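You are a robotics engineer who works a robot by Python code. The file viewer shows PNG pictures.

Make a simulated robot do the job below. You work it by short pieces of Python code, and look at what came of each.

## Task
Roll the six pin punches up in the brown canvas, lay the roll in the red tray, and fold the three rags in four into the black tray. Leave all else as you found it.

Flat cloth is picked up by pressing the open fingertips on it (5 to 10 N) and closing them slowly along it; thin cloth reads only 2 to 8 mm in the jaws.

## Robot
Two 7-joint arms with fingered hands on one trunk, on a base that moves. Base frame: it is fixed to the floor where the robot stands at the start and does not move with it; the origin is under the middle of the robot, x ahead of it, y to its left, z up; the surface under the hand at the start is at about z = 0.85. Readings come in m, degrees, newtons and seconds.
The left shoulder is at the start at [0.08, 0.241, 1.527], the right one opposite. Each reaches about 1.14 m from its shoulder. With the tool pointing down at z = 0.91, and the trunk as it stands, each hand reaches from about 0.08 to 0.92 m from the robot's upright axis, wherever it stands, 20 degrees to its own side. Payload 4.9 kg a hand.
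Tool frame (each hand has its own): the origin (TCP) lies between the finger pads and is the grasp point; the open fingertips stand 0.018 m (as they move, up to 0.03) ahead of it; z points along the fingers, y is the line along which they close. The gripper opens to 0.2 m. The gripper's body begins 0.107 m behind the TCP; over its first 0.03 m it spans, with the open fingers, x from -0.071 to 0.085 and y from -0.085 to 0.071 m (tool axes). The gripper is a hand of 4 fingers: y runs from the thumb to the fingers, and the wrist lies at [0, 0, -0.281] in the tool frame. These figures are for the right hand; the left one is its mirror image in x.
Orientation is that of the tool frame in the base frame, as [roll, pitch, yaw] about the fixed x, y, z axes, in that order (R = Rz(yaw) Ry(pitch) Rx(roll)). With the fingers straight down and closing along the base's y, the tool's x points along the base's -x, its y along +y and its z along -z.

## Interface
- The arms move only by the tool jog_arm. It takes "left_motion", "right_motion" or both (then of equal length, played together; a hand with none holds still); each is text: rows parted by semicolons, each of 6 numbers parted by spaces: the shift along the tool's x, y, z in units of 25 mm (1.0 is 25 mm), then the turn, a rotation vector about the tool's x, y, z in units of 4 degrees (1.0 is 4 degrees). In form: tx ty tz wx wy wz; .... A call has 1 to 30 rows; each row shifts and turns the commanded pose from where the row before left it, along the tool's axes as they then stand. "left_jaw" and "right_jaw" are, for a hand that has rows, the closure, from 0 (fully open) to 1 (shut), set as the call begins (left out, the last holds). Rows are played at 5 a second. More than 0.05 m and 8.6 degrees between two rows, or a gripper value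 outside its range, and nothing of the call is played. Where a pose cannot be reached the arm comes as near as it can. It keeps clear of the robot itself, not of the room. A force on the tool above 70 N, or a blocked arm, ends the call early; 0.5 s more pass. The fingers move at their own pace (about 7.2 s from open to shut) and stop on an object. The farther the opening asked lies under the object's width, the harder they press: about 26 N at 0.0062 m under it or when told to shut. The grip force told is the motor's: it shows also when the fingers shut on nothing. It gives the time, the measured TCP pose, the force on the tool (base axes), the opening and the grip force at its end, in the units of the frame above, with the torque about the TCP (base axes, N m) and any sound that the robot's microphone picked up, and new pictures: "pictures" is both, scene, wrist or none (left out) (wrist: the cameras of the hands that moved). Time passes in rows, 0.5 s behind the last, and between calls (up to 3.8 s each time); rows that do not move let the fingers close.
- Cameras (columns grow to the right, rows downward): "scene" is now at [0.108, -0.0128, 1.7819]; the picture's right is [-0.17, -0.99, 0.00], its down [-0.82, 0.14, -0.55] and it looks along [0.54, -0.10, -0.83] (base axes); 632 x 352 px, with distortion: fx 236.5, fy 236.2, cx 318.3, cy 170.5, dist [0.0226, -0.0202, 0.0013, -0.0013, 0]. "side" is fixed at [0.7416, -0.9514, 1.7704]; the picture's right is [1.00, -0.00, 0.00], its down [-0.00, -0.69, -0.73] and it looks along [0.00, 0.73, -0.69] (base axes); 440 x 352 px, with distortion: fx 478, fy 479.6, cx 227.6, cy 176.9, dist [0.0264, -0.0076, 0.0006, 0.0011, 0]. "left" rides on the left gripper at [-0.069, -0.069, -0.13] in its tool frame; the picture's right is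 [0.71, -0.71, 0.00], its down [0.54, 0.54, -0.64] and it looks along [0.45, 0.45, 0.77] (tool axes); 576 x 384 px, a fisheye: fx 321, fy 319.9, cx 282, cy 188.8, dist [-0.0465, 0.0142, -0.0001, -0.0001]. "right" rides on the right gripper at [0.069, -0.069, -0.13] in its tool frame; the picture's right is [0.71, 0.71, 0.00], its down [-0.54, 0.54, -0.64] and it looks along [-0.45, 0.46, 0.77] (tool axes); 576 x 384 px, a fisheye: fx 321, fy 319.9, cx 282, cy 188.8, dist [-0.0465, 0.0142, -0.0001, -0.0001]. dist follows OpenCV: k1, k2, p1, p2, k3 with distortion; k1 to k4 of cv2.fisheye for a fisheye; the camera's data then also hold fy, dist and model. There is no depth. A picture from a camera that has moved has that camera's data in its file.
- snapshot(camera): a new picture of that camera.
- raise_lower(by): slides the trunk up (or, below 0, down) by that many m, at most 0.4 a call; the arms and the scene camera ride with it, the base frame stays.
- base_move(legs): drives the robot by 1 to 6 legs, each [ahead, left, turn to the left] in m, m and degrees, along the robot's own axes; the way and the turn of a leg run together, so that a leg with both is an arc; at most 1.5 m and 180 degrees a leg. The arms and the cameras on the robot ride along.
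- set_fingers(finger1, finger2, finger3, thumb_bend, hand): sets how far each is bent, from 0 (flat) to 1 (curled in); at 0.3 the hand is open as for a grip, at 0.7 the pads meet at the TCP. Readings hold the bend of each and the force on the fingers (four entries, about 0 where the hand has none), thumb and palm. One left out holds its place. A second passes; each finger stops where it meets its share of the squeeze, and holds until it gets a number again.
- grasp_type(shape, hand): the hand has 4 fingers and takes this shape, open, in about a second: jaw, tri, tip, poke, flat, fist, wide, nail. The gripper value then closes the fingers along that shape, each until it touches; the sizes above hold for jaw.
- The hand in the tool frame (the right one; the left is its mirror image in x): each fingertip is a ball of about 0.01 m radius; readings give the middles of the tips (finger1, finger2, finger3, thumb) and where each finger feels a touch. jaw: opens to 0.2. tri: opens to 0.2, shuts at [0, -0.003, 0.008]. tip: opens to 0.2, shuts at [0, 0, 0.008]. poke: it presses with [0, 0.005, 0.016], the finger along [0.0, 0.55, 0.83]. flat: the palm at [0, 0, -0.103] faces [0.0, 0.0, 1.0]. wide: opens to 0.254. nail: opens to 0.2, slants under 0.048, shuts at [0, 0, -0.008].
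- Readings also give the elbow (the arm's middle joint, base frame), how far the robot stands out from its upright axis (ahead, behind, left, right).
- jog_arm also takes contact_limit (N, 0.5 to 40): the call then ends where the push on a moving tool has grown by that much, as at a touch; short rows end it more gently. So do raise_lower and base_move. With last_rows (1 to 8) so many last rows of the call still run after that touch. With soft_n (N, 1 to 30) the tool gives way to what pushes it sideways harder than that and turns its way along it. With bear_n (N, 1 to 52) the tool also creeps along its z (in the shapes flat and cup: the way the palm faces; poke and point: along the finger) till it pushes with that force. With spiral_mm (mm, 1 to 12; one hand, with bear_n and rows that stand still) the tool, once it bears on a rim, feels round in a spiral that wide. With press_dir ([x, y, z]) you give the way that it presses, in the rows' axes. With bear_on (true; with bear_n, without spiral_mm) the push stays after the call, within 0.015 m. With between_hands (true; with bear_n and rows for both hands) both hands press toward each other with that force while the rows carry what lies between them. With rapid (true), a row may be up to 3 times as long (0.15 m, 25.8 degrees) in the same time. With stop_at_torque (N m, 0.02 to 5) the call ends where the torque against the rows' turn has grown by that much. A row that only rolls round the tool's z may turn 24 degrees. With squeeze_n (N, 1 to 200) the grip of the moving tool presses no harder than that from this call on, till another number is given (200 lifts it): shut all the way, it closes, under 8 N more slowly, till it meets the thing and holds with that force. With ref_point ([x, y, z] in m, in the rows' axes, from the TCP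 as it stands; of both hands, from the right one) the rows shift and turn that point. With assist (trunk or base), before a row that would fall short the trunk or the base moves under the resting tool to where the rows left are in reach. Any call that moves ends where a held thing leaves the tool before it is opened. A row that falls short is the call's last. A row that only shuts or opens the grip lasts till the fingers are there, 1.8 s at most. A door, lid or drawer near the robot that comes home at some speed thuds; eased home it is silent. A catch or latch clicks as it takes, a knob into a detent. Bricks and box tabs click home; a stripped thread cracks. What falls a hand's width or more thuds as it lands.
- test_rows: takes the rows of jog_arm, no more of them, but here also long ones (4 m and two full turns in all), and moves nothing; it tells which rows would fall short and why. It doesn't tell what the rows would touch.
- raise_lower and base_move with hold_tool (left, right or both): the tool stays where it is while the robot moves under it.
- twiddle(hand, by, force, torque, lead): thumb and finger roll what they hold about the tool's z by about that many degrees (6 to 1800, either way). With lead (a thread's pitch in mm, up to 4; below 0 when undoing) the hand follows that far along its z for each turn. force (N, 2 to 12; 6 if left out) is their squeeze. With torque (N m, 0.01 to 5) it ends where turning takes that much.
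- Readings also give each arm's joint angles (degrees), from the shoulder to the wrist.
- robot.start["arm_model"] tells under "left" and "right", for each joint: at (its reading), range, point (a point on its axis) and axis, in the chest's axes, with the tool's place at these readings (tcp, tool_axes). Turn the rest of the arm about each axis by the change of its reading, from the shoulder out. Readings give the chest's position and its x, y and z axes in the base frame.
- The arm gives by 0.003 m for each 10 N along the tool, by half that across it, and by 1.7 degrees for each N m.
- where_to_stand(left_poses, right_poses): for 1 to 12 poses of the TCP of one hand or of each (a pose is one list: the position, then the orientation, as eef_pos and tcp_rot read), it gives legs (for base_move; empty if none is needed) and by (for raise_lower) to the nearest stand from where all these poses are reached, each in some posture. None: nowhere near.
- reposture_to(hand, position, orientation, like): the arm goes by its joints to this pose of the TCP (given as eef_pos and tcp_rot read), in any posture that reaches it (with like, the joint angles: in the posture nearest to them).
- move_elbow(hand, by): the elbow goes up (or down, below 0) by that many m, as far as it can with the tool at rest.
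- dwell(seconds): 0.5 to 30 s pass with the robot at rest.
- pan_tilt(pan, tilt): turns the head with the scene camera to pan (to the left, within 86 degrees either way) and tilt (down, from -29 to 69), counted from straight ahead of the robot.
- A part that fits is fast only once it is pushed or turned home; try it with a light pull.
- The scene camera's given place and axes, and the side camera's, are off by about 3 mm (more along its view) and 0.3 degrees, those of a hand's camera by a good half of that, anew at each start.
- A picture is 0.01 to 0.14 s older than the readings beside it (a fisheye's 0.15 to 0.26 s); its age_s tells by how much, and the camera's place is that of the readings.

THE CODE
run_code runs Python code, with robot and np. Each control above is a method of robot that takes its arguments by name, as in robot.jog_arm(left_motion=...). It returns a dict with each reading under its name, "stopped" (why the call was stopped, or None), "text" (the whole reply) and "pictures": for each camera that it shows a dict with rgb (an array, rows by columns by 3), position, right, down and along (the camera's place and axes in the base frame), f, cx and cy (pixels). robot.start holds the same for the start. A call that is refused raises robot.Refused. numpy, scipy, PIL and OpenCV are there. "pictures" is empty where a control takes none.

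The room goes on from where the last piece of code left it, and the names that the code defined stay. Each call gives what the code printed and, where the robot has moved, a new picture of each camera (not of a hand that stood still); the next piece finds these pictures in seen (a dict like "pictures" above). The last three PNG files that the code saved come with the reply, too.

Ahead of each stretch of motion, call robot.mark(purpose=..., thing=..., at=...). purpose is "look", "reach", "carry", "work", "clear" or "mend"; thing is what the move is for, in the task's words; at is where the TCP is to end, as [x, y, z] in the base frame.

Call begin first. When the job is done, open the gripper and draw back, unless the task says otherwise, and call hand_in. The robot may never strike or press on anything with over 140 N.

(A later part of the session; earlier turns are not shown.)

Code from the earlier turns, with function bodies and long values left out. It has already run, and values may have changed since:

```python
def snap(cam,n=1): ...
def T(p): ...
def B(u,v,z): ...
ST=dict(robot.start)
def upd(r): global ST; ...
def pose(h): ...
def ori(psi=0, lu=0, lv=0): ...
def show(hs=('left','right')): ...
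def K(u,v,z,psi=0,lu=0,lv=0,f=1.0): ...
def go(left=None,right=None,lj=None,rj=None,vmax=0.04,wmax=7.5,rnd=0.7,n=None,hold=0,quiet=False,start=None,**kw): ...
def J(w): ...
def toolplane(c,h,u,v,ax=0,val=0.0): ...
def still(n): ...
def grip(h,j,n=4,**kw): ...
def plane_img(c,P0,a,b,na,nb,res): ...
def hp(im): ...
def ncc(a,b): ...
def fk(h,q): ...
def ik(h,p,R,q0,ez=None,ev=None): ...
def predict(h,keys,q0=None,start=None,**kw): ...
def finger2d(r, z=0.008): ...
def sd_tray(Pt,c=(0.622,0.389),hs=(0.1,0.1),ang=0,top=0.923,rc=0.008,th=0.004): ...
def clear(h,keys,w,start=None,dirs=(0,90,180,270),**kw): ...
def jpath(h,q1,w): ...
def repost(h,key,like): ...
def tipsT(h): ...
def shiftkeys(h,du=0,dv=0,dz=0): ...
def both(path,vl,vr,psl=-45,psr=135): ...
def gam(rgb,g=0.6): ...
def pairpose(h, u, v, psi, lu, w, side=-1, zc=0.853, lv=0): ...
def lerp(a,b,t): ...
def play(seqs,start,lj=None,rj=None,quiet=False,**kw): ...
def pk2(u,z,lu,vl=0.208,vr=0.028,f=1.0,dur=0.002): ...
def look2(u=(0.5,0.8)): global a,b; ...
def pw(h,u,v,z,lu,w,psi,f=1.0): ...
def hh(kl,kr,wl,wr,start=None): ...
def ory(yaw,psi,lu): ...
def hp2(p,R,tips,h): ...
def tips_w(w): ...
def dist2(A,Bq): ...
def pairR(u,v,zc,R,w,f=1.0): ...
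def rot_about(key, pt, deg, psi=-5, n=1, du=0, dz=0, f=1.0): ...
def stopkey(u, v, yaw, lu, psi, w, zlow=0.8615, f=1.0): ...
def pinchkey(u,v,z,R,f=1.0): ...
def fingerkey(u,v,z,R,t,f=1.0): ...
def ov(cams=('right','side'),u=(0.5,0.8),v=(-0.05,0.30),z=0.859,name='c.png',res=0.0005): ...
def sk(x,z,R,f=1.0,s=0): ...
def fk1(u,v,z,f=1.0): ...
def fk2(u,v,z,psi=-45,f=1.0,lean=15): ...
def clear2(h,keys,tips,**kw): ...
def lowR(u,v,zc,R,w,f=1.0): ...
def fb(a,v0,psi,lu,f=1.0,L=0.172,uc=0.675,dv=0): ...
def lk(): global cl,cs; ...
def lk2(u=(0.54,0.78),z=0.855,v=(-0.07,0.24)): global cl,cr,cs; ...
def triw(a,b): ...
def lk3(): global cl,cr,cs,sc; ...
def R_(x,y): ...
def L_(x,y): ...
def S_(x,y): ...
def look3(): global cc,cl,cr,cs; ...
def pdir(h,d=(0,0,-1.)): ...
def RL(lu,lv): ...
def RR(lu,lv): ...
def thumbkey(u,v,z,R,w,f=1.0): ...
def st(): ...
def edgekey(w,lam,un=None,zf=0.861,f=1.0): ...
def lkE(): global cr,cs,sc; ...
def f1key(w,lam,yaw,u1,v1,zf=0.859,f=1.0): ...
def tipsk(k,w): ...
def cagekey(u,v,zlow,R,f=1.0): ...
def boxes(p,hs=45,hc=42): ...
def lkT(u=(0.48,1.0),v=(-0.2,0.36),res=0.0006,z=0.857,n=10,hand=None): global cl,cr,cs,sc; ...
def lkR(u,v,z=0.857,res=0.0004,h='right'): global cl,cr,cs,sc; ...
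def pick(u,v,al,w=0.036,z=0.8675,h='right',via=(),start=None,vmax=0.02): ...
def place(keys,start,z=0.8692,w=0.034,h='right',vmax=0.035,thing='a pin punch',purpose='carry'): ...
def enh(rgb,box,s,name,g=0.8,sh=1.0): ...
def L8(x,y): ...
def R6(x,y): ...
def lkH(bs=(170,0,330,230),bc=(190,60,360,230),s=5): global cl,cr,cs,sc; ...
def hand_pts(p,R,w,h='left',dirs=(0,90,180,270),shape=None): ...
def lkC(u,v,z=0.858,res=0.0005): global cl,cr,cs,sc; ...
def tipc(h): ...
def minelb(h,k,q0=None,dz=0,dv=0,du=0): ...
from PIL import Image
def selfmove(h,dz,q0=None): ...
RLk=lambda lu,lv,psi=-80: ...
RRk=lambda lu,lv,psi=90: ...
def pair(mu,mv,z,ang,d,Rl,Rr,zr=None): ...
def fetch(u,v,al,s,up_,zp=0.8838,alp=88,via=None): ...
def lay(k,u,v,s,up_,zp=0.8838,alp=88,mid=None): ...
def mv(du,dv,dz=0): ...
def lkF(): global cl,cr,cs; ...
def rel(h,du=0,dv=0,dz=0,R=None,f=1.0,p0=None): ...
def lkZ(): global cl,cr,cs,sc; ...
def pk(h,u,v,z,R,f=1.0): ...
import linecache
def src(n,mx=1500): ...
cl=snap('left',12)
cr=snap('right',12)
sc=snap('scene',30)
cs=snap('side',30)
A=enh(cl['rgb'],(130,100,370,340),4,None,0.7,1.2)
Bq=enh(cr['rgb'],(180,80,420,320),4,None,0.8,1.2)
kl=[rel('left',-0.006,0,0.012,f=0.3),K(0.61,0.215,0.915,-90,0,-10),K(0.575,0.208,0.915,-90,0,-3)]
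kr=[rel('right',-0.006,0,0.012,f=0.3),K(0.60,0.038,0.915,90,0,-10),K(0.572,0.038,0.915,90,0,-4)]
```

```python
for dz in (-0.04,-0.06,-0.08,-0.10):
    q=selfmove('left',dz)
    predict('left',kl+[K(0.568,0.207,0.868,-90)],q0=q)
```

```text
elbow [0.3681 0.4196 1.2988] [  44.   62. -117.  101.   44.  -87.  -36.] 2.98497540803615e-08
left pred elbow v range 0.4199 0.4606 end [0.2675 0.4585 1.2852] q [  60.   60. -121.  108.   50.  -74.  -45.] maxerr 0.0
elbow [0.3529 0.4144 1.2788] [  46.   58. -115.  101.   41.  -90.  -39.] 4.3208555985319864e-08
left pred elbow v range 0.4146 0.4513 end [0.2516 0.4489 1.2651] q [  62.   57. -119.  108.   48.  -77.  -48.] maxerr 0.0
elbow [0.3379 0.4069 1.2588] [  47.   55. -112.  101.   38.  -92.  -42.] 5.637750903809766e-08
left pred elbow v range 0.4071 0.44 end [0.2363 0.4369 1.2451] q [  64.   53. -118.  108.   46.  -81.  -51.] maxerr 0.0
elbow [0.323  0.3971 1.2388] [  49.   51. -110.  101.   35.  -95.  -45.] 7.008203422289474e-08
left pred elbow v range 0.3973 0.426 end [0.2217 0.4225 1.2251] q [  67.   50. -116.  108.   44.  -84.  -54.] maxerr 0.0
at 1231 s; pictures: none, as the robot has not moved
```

```python
robot.mark(purpose='reach',thing='brown canvas',at=[float(x) for x in B(0.568,0.207,0.868)])
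go(left=[kl[0],K(0.62,0.217,0.912,-90,0,-12)],right=[kr[0],K(0.605,0.038,0.912,90,0,-12)],vmax=0.02,quiet=True)
upd(robot.move_elbow(hand='left',by=-0.08));show(('left',))
kl2=[K(0.572,0.208,0.905,-90,0,-2)];kr2=[K(0.570,0.038,0.905,90,0,-2)]
predict('left',kl2);hh(kl2,kr2,0.034,0.034);clear('left',kl2,0.034)
go(left=kl2,right=kr2,lj=J(0.034),rj=J(0.034),vmax=0.02,hold=2)
lk2(u=(0.50,0.76),v=(-0.03,0.29),z=0.856)
```

```text
t 1234.2 stopped None
left uvz [0.6201 0.2171 0.9123] psi,lu,lv [-90.1   0.1 -12.1] F [-0.5, -1.5, 0.0] w 0.0248 grip 0.0 ff [0.0, 0.0, 0.1, 0.0, 0.1, 0.0] 
    elbow [0.3219 0.4325 1.282 ] q [51.4, 58.5, -113.3, 107.4, 44.3, -89.5, -41.5]
left pred elbow v range 0.436 0.4532 end [0.2569 0.4532 1.2743] q [  61.   58. -117.  112.   48.  -83.  -46.] maxerr 0.0
hand-hand mm [22. 17. 12. 10.]
left clearance mm black,red,table,lfence,bfence [ 14.3 173.6  34.6 270.8 361. ] at rows [3 0 3 3 0]
t 1235.6 stopped None
left uvz [0.5719 0.2074 0.9051] psi,lu,lv [-89.8   0.   -2.2] F [-0.3, -2.8, -1.0] w 0.0323 grip 0.0 ff [0.0, 0.0, 0.1, 0.0, 0.1, 0.0] 
    elbow [0.2551 0.4529 1.273 ] q [61.9, 57.7, -116.9, 113.2, 47.8, -83.3, -45.4]
right uvz [0.5702 0.0383 0.9053] psi,lu,lv [90.1  0.2 -2. ] F [1.7, 0.6, -0.2] w 0.0337 grip 0.0 ff [0.0, 0.0, 0.1, 0.1, 0.0, 0.1] 
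    elbow [ 0.7155 -0.3243  1.352 ] q [18.0, 69.6, -120.4, 107.1, 58.5, -67.7, 28.8]
    err left [-0.0001 -0.0006  0.0001] 0.28 rows 7
    err right [0.0002 0.0003 0.0003] 0.22 rows 7
    ["left joints allow a turn about the tool's z of: [160.0, -270.0]", "right joints allow a turn about the tool's z of: [200.0, -220.0]", 'stops so far: 1']
at 1236 s; pictures: scene, right, left, side, a.png, c.png
```

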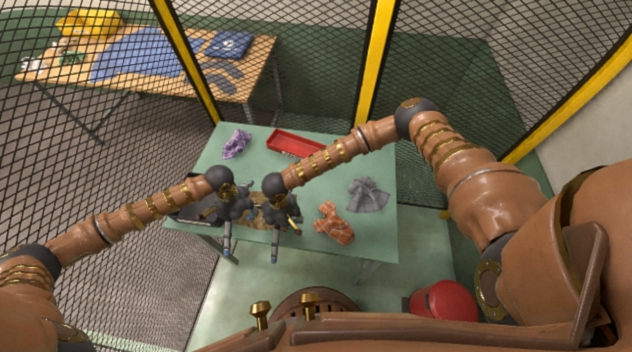

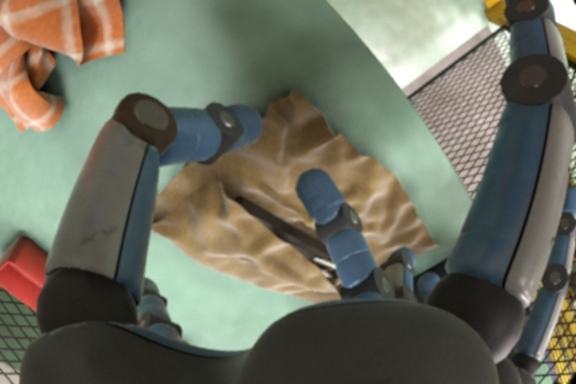

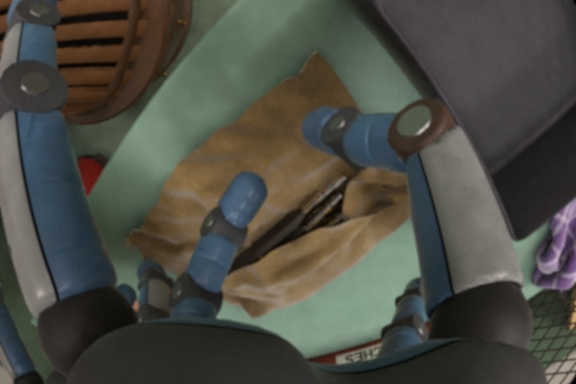

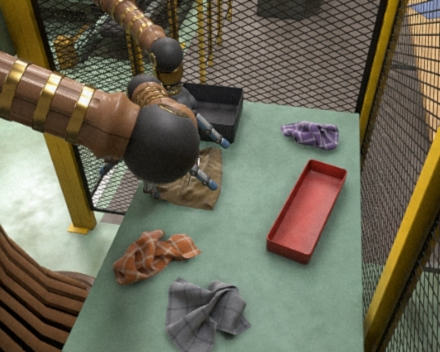

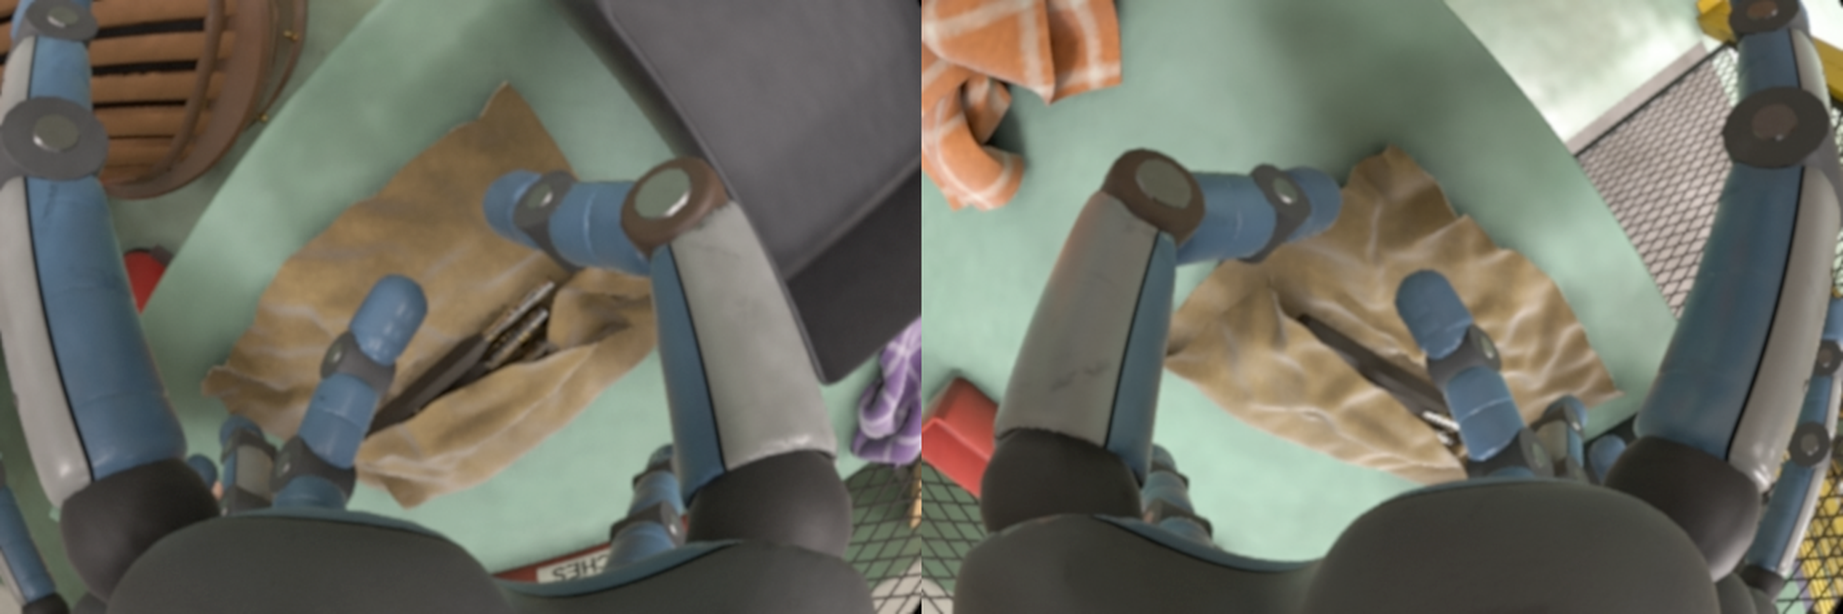

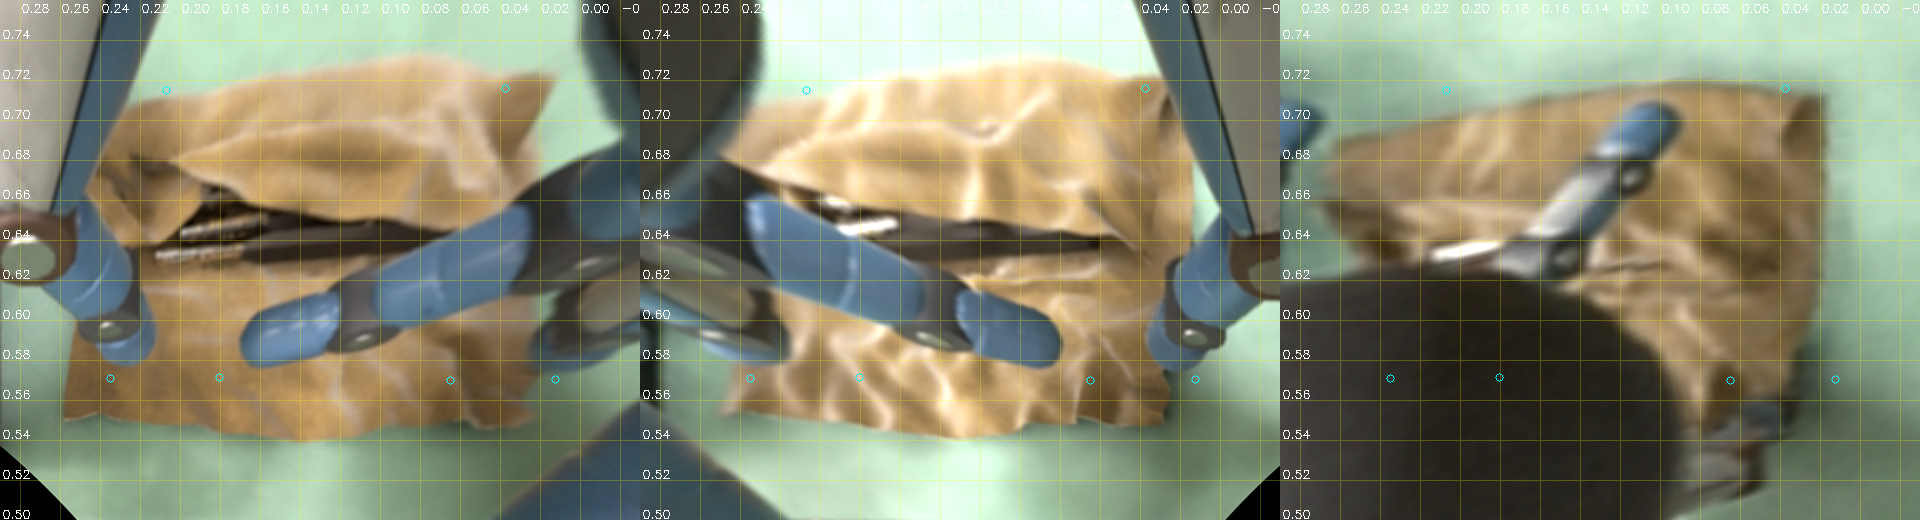

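```python
Rl=ori(-90,-7,0);Rr=ori(90,-8,0)
kL=pinchkey(0.571,0.212,0.860,Rl,0.5);kR=pinchkey(0.568,0.043,0.860,Rr,0.5)
kl=[pinchkey(0.571,0.211,0.876,Rl),kL];kr=[pinchkey(0.568,0.043,0.876,Rr),kR]
hh(kl,kr,0.034,0.034);clear('left',kl,0.034);predict('left',kl);predict('right',kr)
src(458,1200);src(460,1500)
```

```text
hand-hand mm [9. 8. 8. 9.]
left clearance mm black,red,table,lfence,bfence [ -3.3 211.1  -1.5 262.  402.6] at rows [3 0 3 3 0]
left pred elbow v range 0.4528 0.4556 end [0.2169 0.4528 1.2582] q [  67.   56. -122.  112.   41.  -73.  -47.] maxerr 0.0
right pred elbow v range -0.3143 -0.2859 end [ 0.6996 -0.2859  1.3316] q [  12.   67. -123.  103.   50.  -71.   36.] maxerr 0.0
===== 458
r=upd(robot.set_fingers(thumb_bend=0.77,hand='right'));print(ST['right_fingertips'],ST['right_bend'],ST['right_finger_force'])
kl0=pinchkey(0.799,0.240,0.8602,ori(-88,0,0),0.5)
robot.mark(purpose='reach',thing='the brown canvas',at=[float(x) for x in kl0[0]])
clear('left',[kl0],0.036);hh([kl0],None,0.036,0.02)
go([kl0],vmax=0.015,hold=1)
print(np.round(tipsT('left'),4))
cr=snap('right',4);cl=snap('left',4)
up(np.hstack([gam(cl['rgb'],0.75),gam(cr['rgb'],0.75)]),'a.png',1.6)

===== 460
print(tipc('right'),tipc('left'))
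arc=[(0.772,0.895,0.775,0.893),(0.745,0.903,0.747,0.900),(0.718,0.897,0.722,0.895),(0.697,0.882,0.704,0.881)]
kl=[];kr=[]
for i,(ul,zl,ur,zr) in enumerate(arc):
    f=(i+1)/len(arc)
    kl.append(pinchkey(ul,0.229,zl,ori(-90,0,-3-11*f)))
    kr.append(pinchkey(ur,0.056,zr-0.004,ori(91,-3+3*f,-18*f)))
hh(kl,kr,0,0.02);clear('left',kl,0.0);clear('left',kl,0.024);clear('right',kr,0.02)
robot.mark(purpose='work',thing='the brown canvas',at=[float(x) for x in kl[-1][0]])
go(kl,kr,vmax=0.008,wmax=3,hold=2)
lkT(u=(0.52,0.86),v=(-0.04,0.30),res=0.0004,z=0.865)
at 1236 s; pictures: none, as the robot has not moved
```

```python
kR=pinchkey(0.568,0.042,0.860,Rr,0.5)
kl=[pinchkey(0.571,0.208,0.884,Rl)];kr=[pinchkey(0.568,0.041,0.876,Rr),kR]
hh(kl,kr,0.030,0.034);clear('left',kl,0.030)
robot.mark(purpose='reach',thing='brown canvas',at=[float(x) for x in kR[0]])
go(left=kl,right=kr,lj=J(0.030),vmax=0.015,hold=1,quiet=True)
print(np.round(tipsT('right'),4))
r=grip('right',1.0,8,bear_n=6,press_dir=pdir('right'))
print(np.round(tipsT('right'),4))
t=np.array(ST['right_fingertips']);print('gap',np.linalg.norm(t[1]-t[3]))
cr=snap('right',6);_=enh(cr['rgb'],(150,30,450,270),3.5,'a.png',0.7,0.8)
```

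```text
hand-hand mm [ 9.  9. 11. 11.]
left clearance mm black,red,table,lfence,bfence [  7.8 211.1  22.5 266.  402.6] at rows [2 0 2 2 0]
[[0.4202 0.0422 0.8634]
 [0.5695 0.069  0.8612]
 [0.7097 0.0428 0.9031]
 [0.5685 0.0165 0.8617]]
t 1241.0 stopped None
right uvz [0.567  0.0423 0.8716] psi,lu,lv [90.1 -8.   0.1] F [1.6, 0.7, 5.4] w 0.0 grip 25.8 ff [0.0, 0.1, 0.0, 0.1, 0.1, 0.1] 
    elbow [ 0.701  -0.2893  1.331 ] q [12.8, 66.8, -122.9, 104.5, 49.5, -71.9, 35.9]
   tips [[0.1163, -0.0004, 0.0056], [-0.0009, 0.006, 0.0107], [-0.1162, 0.0001, 0.0067], [-0.0008, -0.0063, 0.0083]]
[[0.4526 0.0416 0.8499]
 [0.5694 0.0482 0.8611]
 [0.683  0.0425 0.8811]
 [0.5689 0.0359 0.8635]]
gap 0.012532358118087752
at 1241 s; pictures: scene, right, left, side, a.png
```

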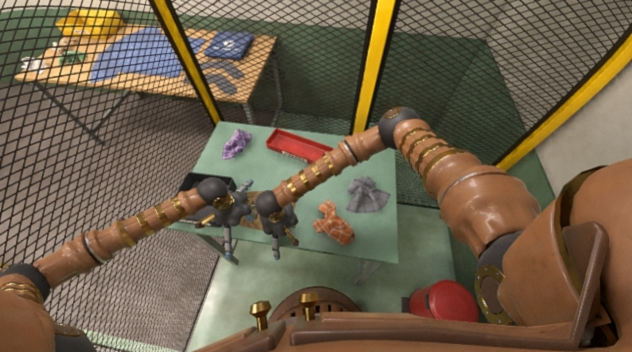

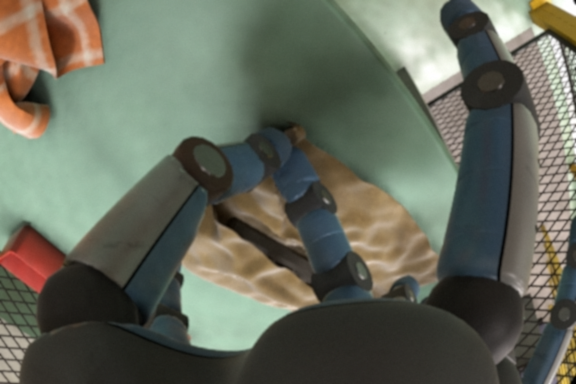

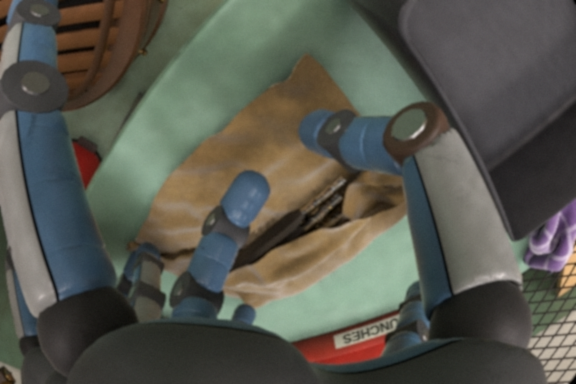

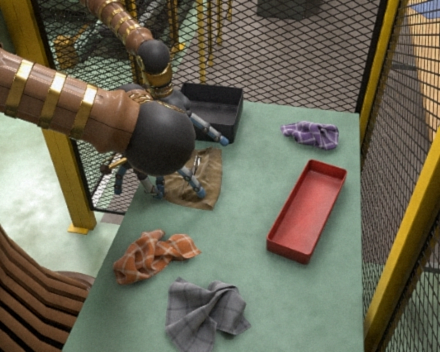

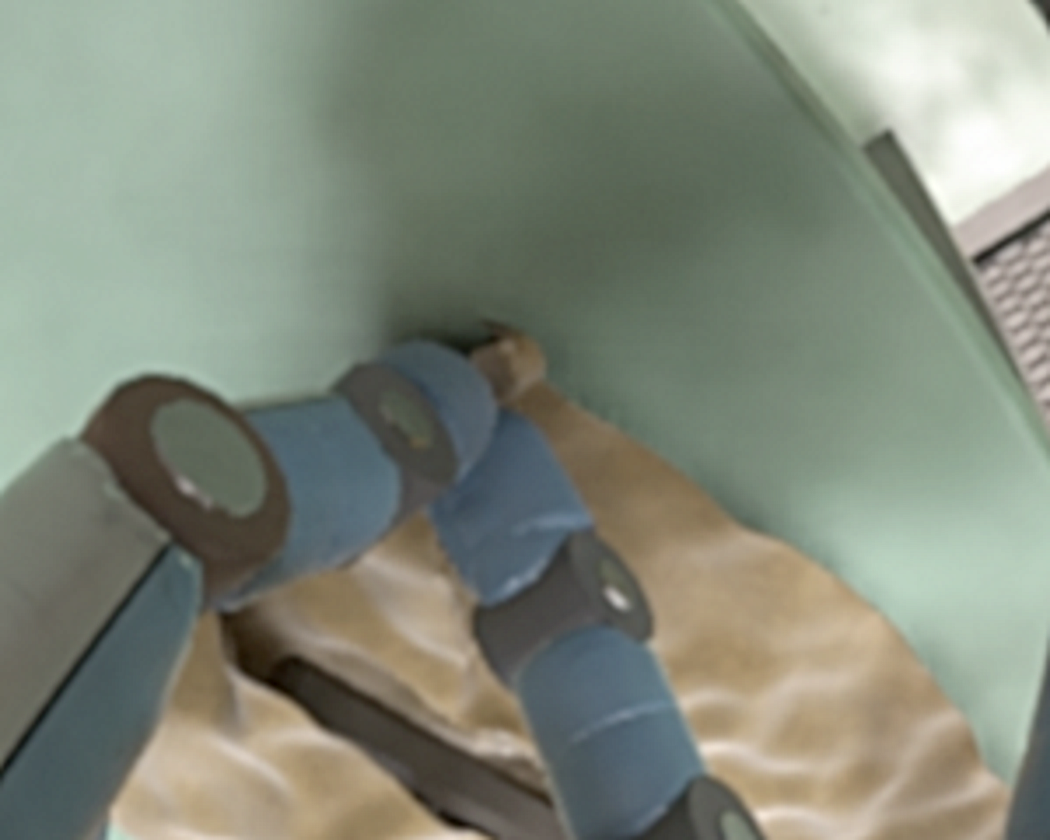

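```python
Rr2=ori(90,-8,-6)
kr=[pinchkey(0.572,0.044,0.880,Rr2)]
kL=pinchkey(0.571,0.2065,0.860,Rl,0.5)
hh([kL],kr,0.030,0.0);clear('left',[kL],0.030)
robot.mark(purpose='reach',thing='brown canvas',at=[float(x) for x in kL[0]])
go(left=[kL],right=kr,vmax=0.008,hold=2)
print(np.round(tipsT('left'),4))
lkZ()
```

```text
hand-hand mm [18. 19. 22.]
left clearance mm black,red,table,lfence,bfence [  2.7 212.8  -1.5 265.8 406.1] at rows [1 2 2 0 2]
t 1243.6 stopped None
left uvz [0.5697 0.2067 0.8696] psi,lu,lv [-90.1  -6.8  -0.1] F [-1.2, -1.6, 4.9] w 0.0304 grip 0.1 ff [0.0, 1.0, 0.0, 0.0, 2.4, 0.1] 
    elbow [0.2178 0.4512 1.259 ] q [67.5, 55.8, -122.6, 112.9, 40.2, -73.9, -46.6]
right uvz [0.5711 0.043  0.8864] psi,lu,lv [89.8 -7.8 -5.8] F [-0.2, -0.4, 0.0] w 0.0 grip 3.4 ff [0.0, 0.0, 0.0, 0.1, 0.0, 0.0] 
    elbow [ 0.7071 -0.3228  1.334 ] q [17.5, 67.3, -123.7, 109.1, 44.5, -68.8, 37.3]
    err left [-0.0003  0.0002  0.0017] 0.24 rows 10
    err right [ 0.0002 -0.0002 -0.0015] 0.3 rows 10
    ["left joints allow a turn about the tool's z of: [160.0, -260.0]", "right joints allow a turn about the tool's z of: [200.0, -240.0]", 'stops so far: 1']
[[0.4237 0.2071 0.8655]
 [0.5715 0.1828 0.8615]
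 [0.713  0.2058 0.9   ]
 [0.5705 0.2312 0.8622]]
left tipgap 0.0484 F [-0.9, -1.25, 4.48] grip 0.1
right tipgap 0.0164 F [-0.21, -0.41, -0.19] grip 3.4
at 1244 s; pictures: scene, right, left, side, a.png, b.png, c.png
```

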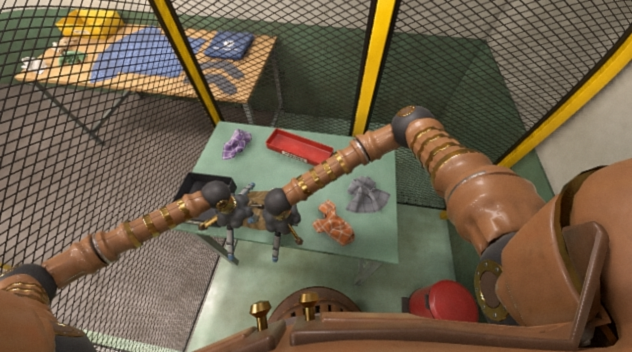

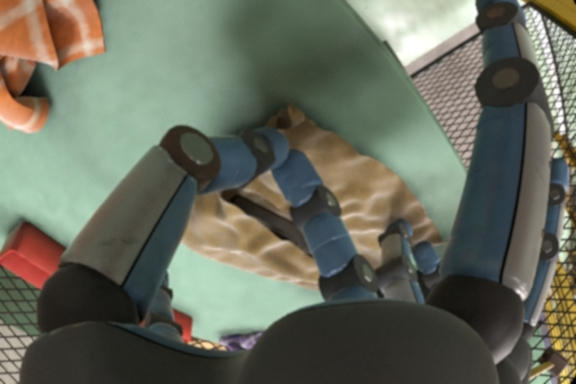

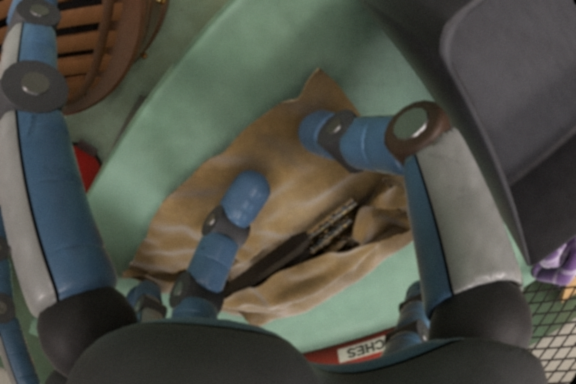

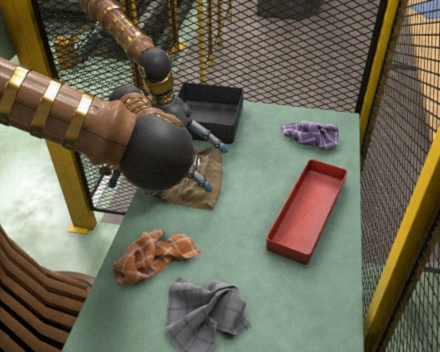

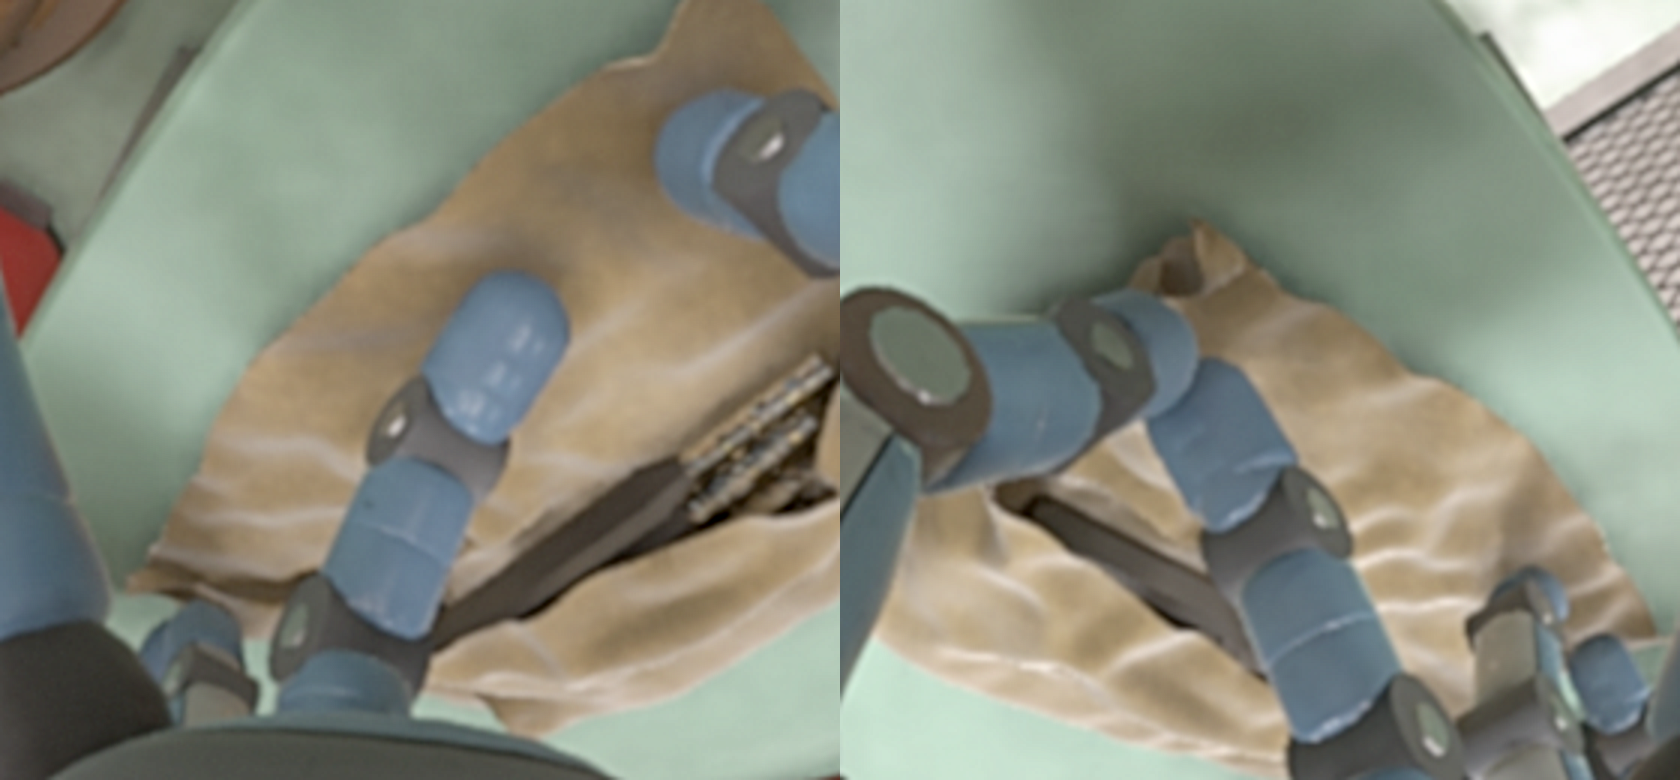

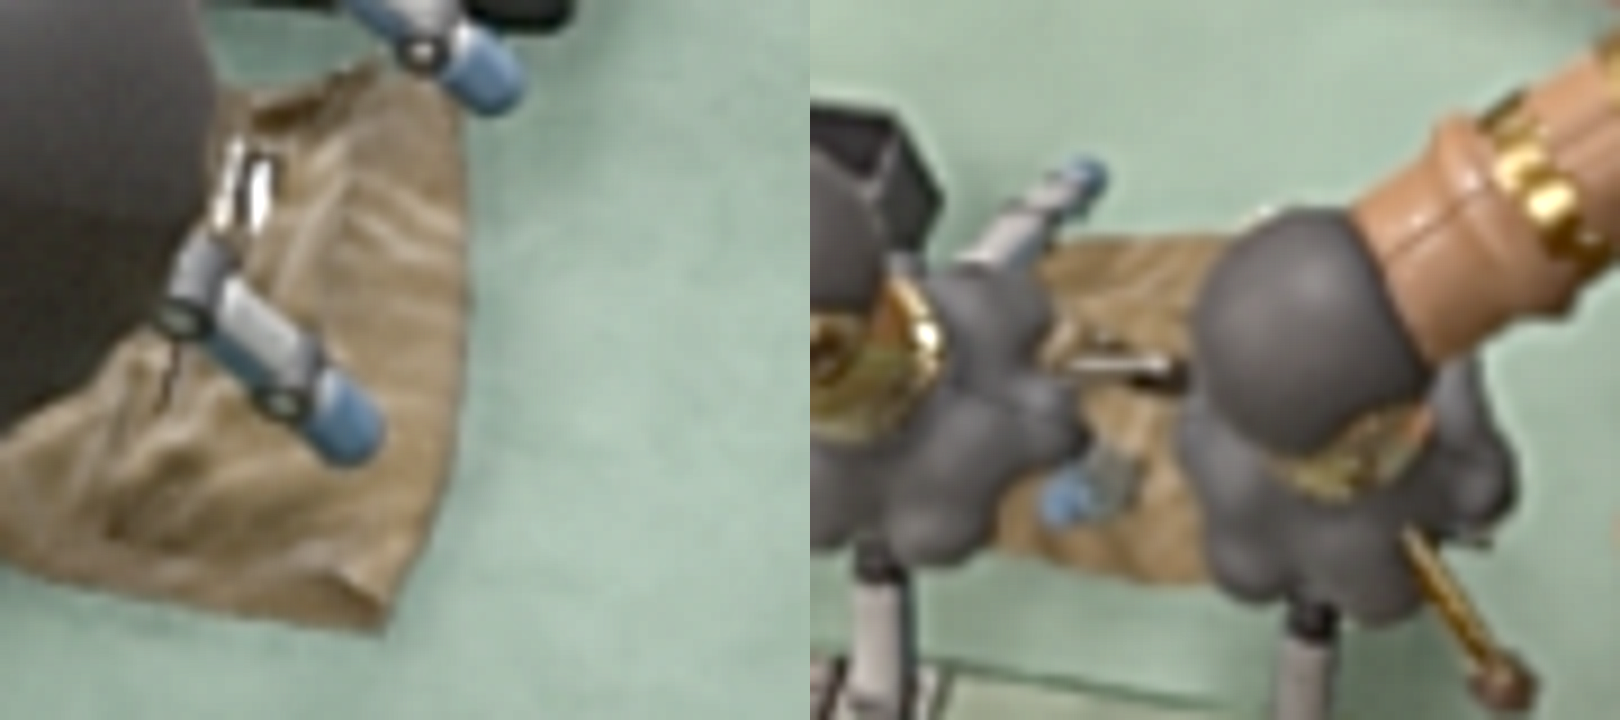

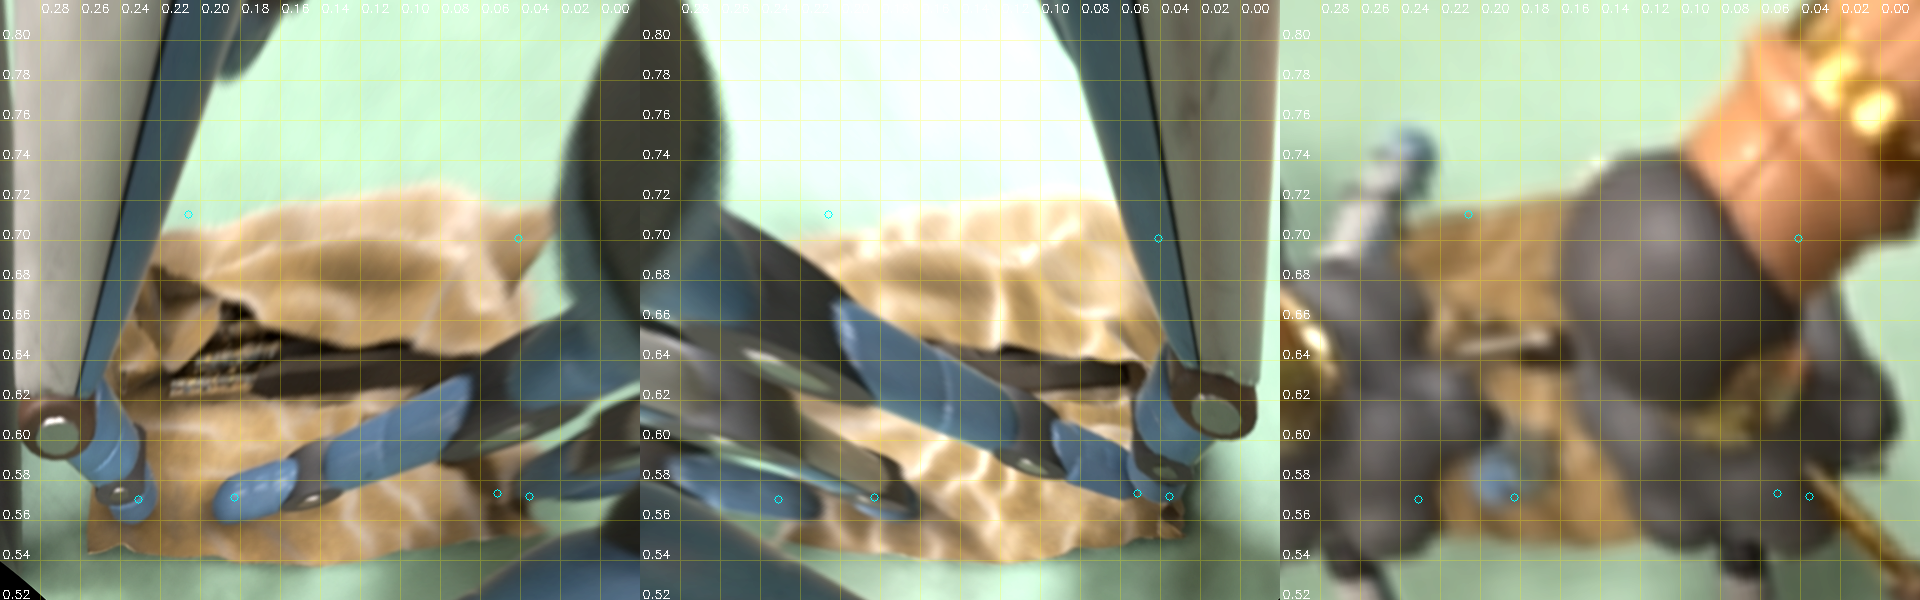

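```python
def hh1(kl,kr,wl,wr):
    A=hand_pts(*kl[:2],wl,'left');Bq=hand_pts(*kr[:2],wr,'right')
    return round(1000*(np.linalg.norm(A[0][:,None]-Bq[0][None],axis=2)-A[1][:,None]-Bq[1][None]).min())
PL=pose('left')
for psi in (70,80,90,100,110):
    print(psi,[hh1(PL,pinchkey(0.566,0.064,0.860,ori(psi,lu,0)),0.030,0.04) for lu in (0,-8,-20,-30,-35)],
      [hh1(pinchkey(0.575,0.218,0.878,ori(-90,0,0)),pinchkey(0.566,0.064,0.860,ori(psi,lu,0)),0.0,0.04) for lu in (0,-8,-20,-30,-35)])
```

```text
70 [2, -5, -13, -13, -10] [11, 8, 8, 11, 14]
80 [-10, -15, -16, -9, -4] [5, 6, 10, 16, 20]
90 [-18, -16, -7, 2, 6] [5, 9, 17, 25, 29]
100 [-13, -6, 4, 13, 17] [11, 17, 28, 36, 40]
110 [-2, 3, 16, 25, 27] [16, 26, 39, 45, 43]
at 1244 s; pictures: none, as the robot has not moved
```

```python
robot.mark(purpose='reach',thing='brown canvas',at=[float(x) for x in kL[0]])
r=grip('left',1.0,8,bear_n=6,press_dir=pdir('left'))
t=np.array(ST['left_fingertips']);print('gap',np.linalg.norm(t[1]-t[3]))
kl=[pinchkey(0.574,0.212,0.878,ori(-90,-3,0))];kr=[pinchkey(0.567,0.058,0.886,ori(98,-14,0))]
hh(kl,kr,0.0,0.042)
go(left=kl,right=kr,rj=J(0.042),vmax=0.006,hold=3)
lkZ()
```

```text
t 1247.2 stopped None
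left uvz [0.5695 0.2063 0.8722] psi,lu,lv [-90.1  -6.8   0.1] F [-1.5, -0.9, 7.5] w 0.0 grip 26.0 ff [0.0, 0.0, 0.1, 0.0, 0.1, 0.0] 
    elbow [0.2177 0.4522 1.26  ] q [67.5, 56.0, -122.5, 113.2, 40.6, -74.0, -46.7]
   tips [[-0.1154, 0.0004, 0.0053], [0.0014, 0.0049, 0.0117], [0.1161, -0.0002, 0.0062], [0.0, -0.0075, 0.0088]]
gap 0.012811323116680805
hand-hand mm [14. 11. 11. 12.]
t 1250.0 stopped None
left uvz [0.5741 0.2118 0.884 ] psi,lu,lv [-89.7  -3.2   0.3] F [-0.4, -1.2, -0.4] w 0.0 grip 2.6 ff [0.0, 0.0, 0.1, 0.0, 0.1, 0.1] 
    elbow [0.2346 0.4543 1.267 ] q [65.0, 56.9, -119.3, 111.9, 45.7, -77.2, -47.6]
right uvz [0.5659 0.057  0.8931] psi,lu,lv [ 98.1 -14.1  -0.2] F [1.6, -1.2, -2.6] w 0.0429 grip 0.0 ff [0.0, 0.1, 0.0, 0.1, 0.0, 0.0] 
    elbow [ 0.702  -0.2556  1.349 ] q [8.1, 69.3, -123.4, 106.6, 46.5, -76.1, 35.2]
    err left [ 0.0005 -0.0002 -0.002 ] 0.46 rows 8
    err right [ 0.0009 -0.001  -0.0007] 0.25 rows 8
    ["left joints allow a turn about the tool's z of: [160.0, -260.0]", "right joints allow a turn about the tool's z of: [200.0, -230.0]", 'stops so far: 1']
left tipgap 0.0172 F [-0.58, -1.15, -0.31] grip 2.6
right tipgap 0.0627 F [1.39, -1.95, -2.0] grip 0.0
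at 1250 s; pictures: scene, right, left, side, a.png, b.png, c.png
```

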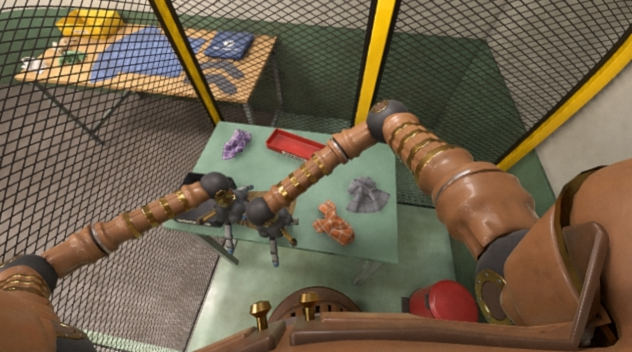

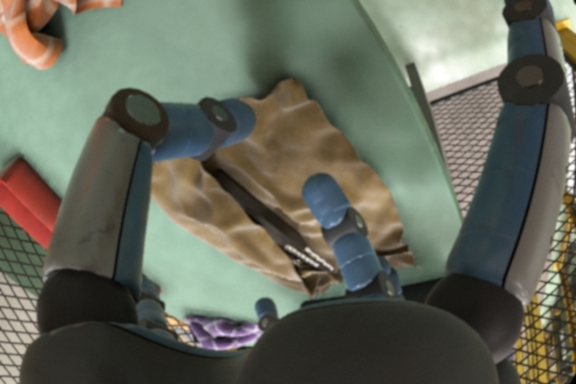

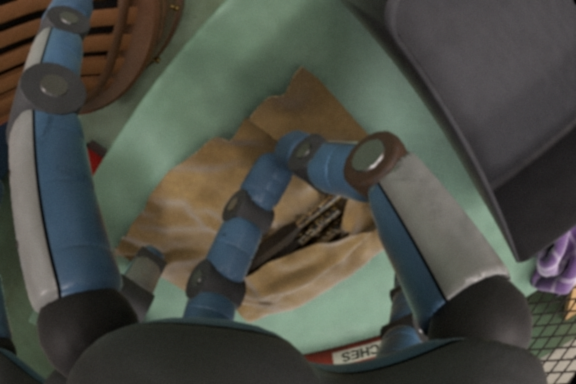

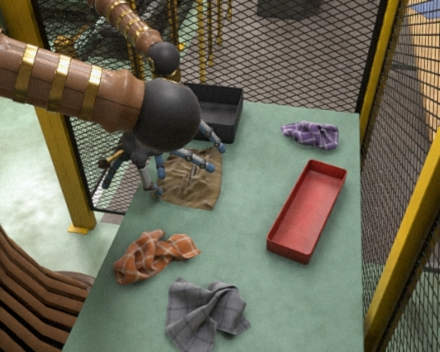

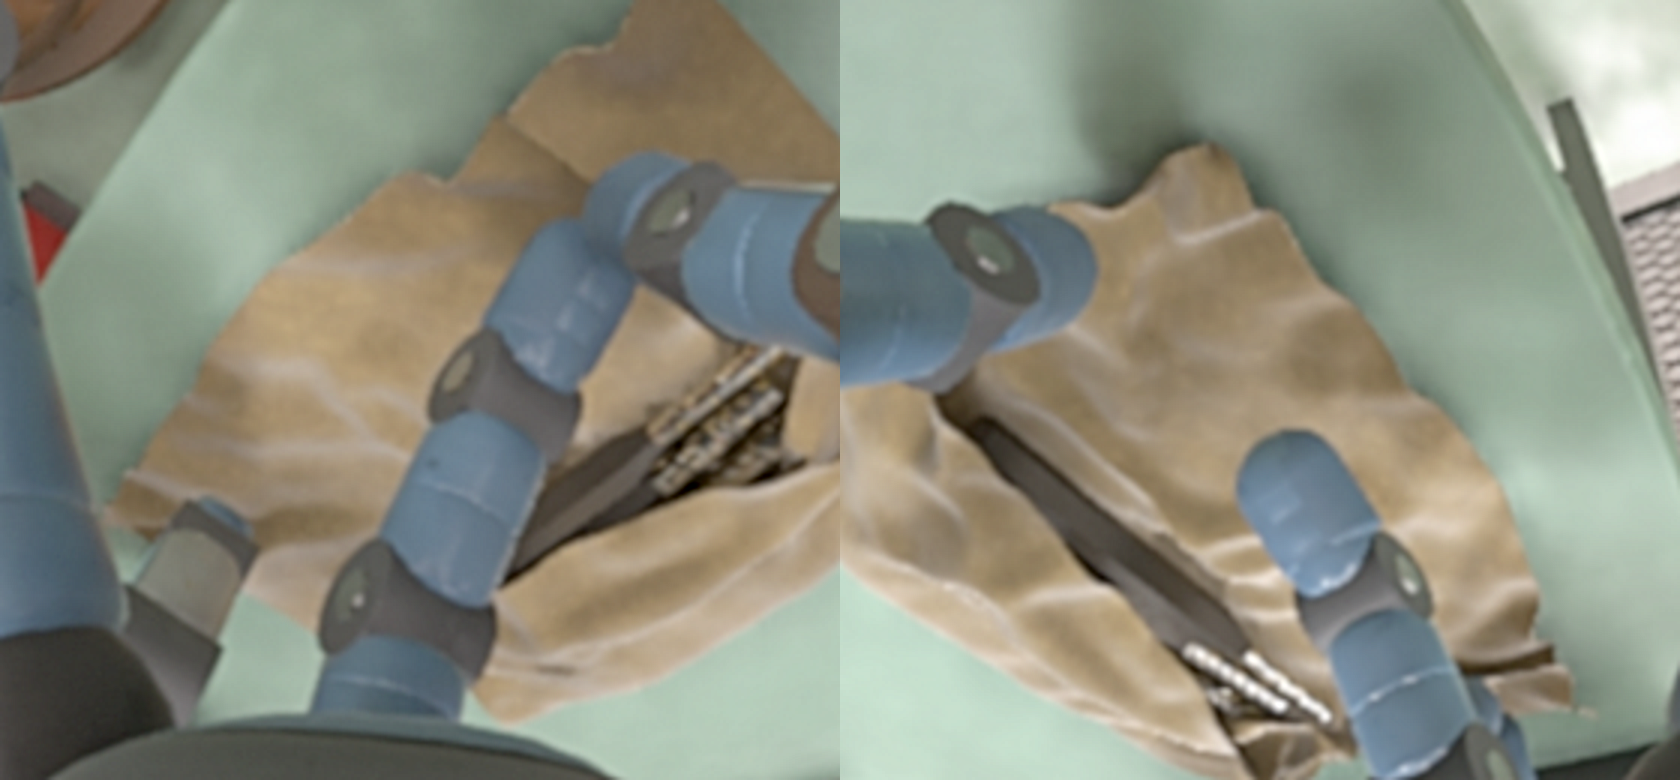

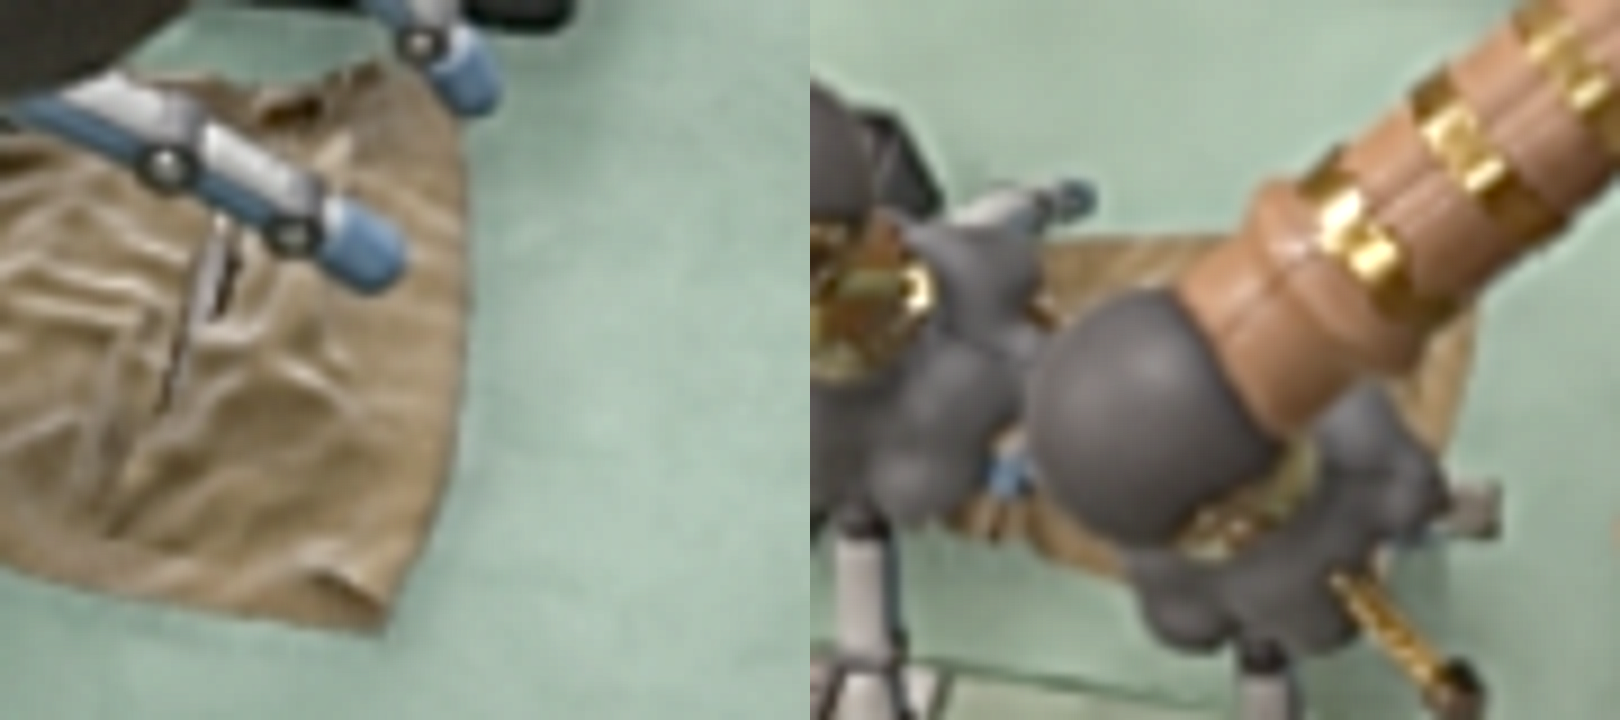

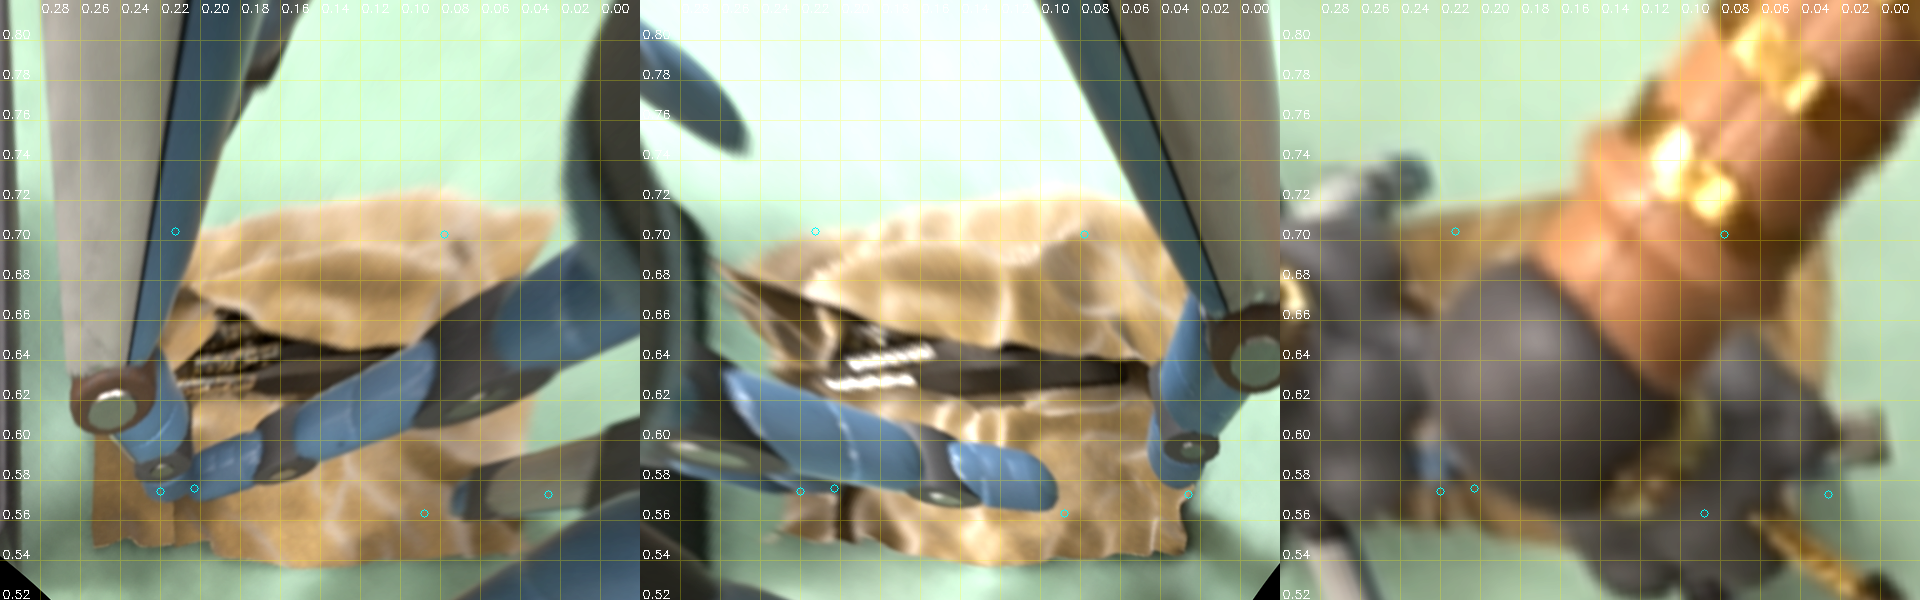

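```python
Rr=ori(97,-15,0)
kR=pinchkey(0.566,0.061,0.8595,Rr,0.5)
kl=[pinchkey(0.574,0.222,0.915,ori(-90,-5,8))];kr=[pinchkey(0.566,0.060,0.876,Rr),kR]
hh(kl,kr,0.044,0.047);clear('left',kl,0.044);predict('left',kl)
robot.mark(purpose='mend',thing='brown canvas',at=[float(x) for x in kR[0]])
```

```text
hand-hand mm [10. 22. 30.]
left clearance mm black,red,table,lfence,bfence [ -3.7 211.4  23.6 233.2 400.8] at rows [1 0 0 2 0]
left pred elbow v range 0.4602 0.4728 end [0.2012 0.4728 1.2826] q [  70.   59. -116.  114.   55.  -73.  -55.] maxerr 0.0
at 1250 s; pictures: none, as the robot has not moved
```

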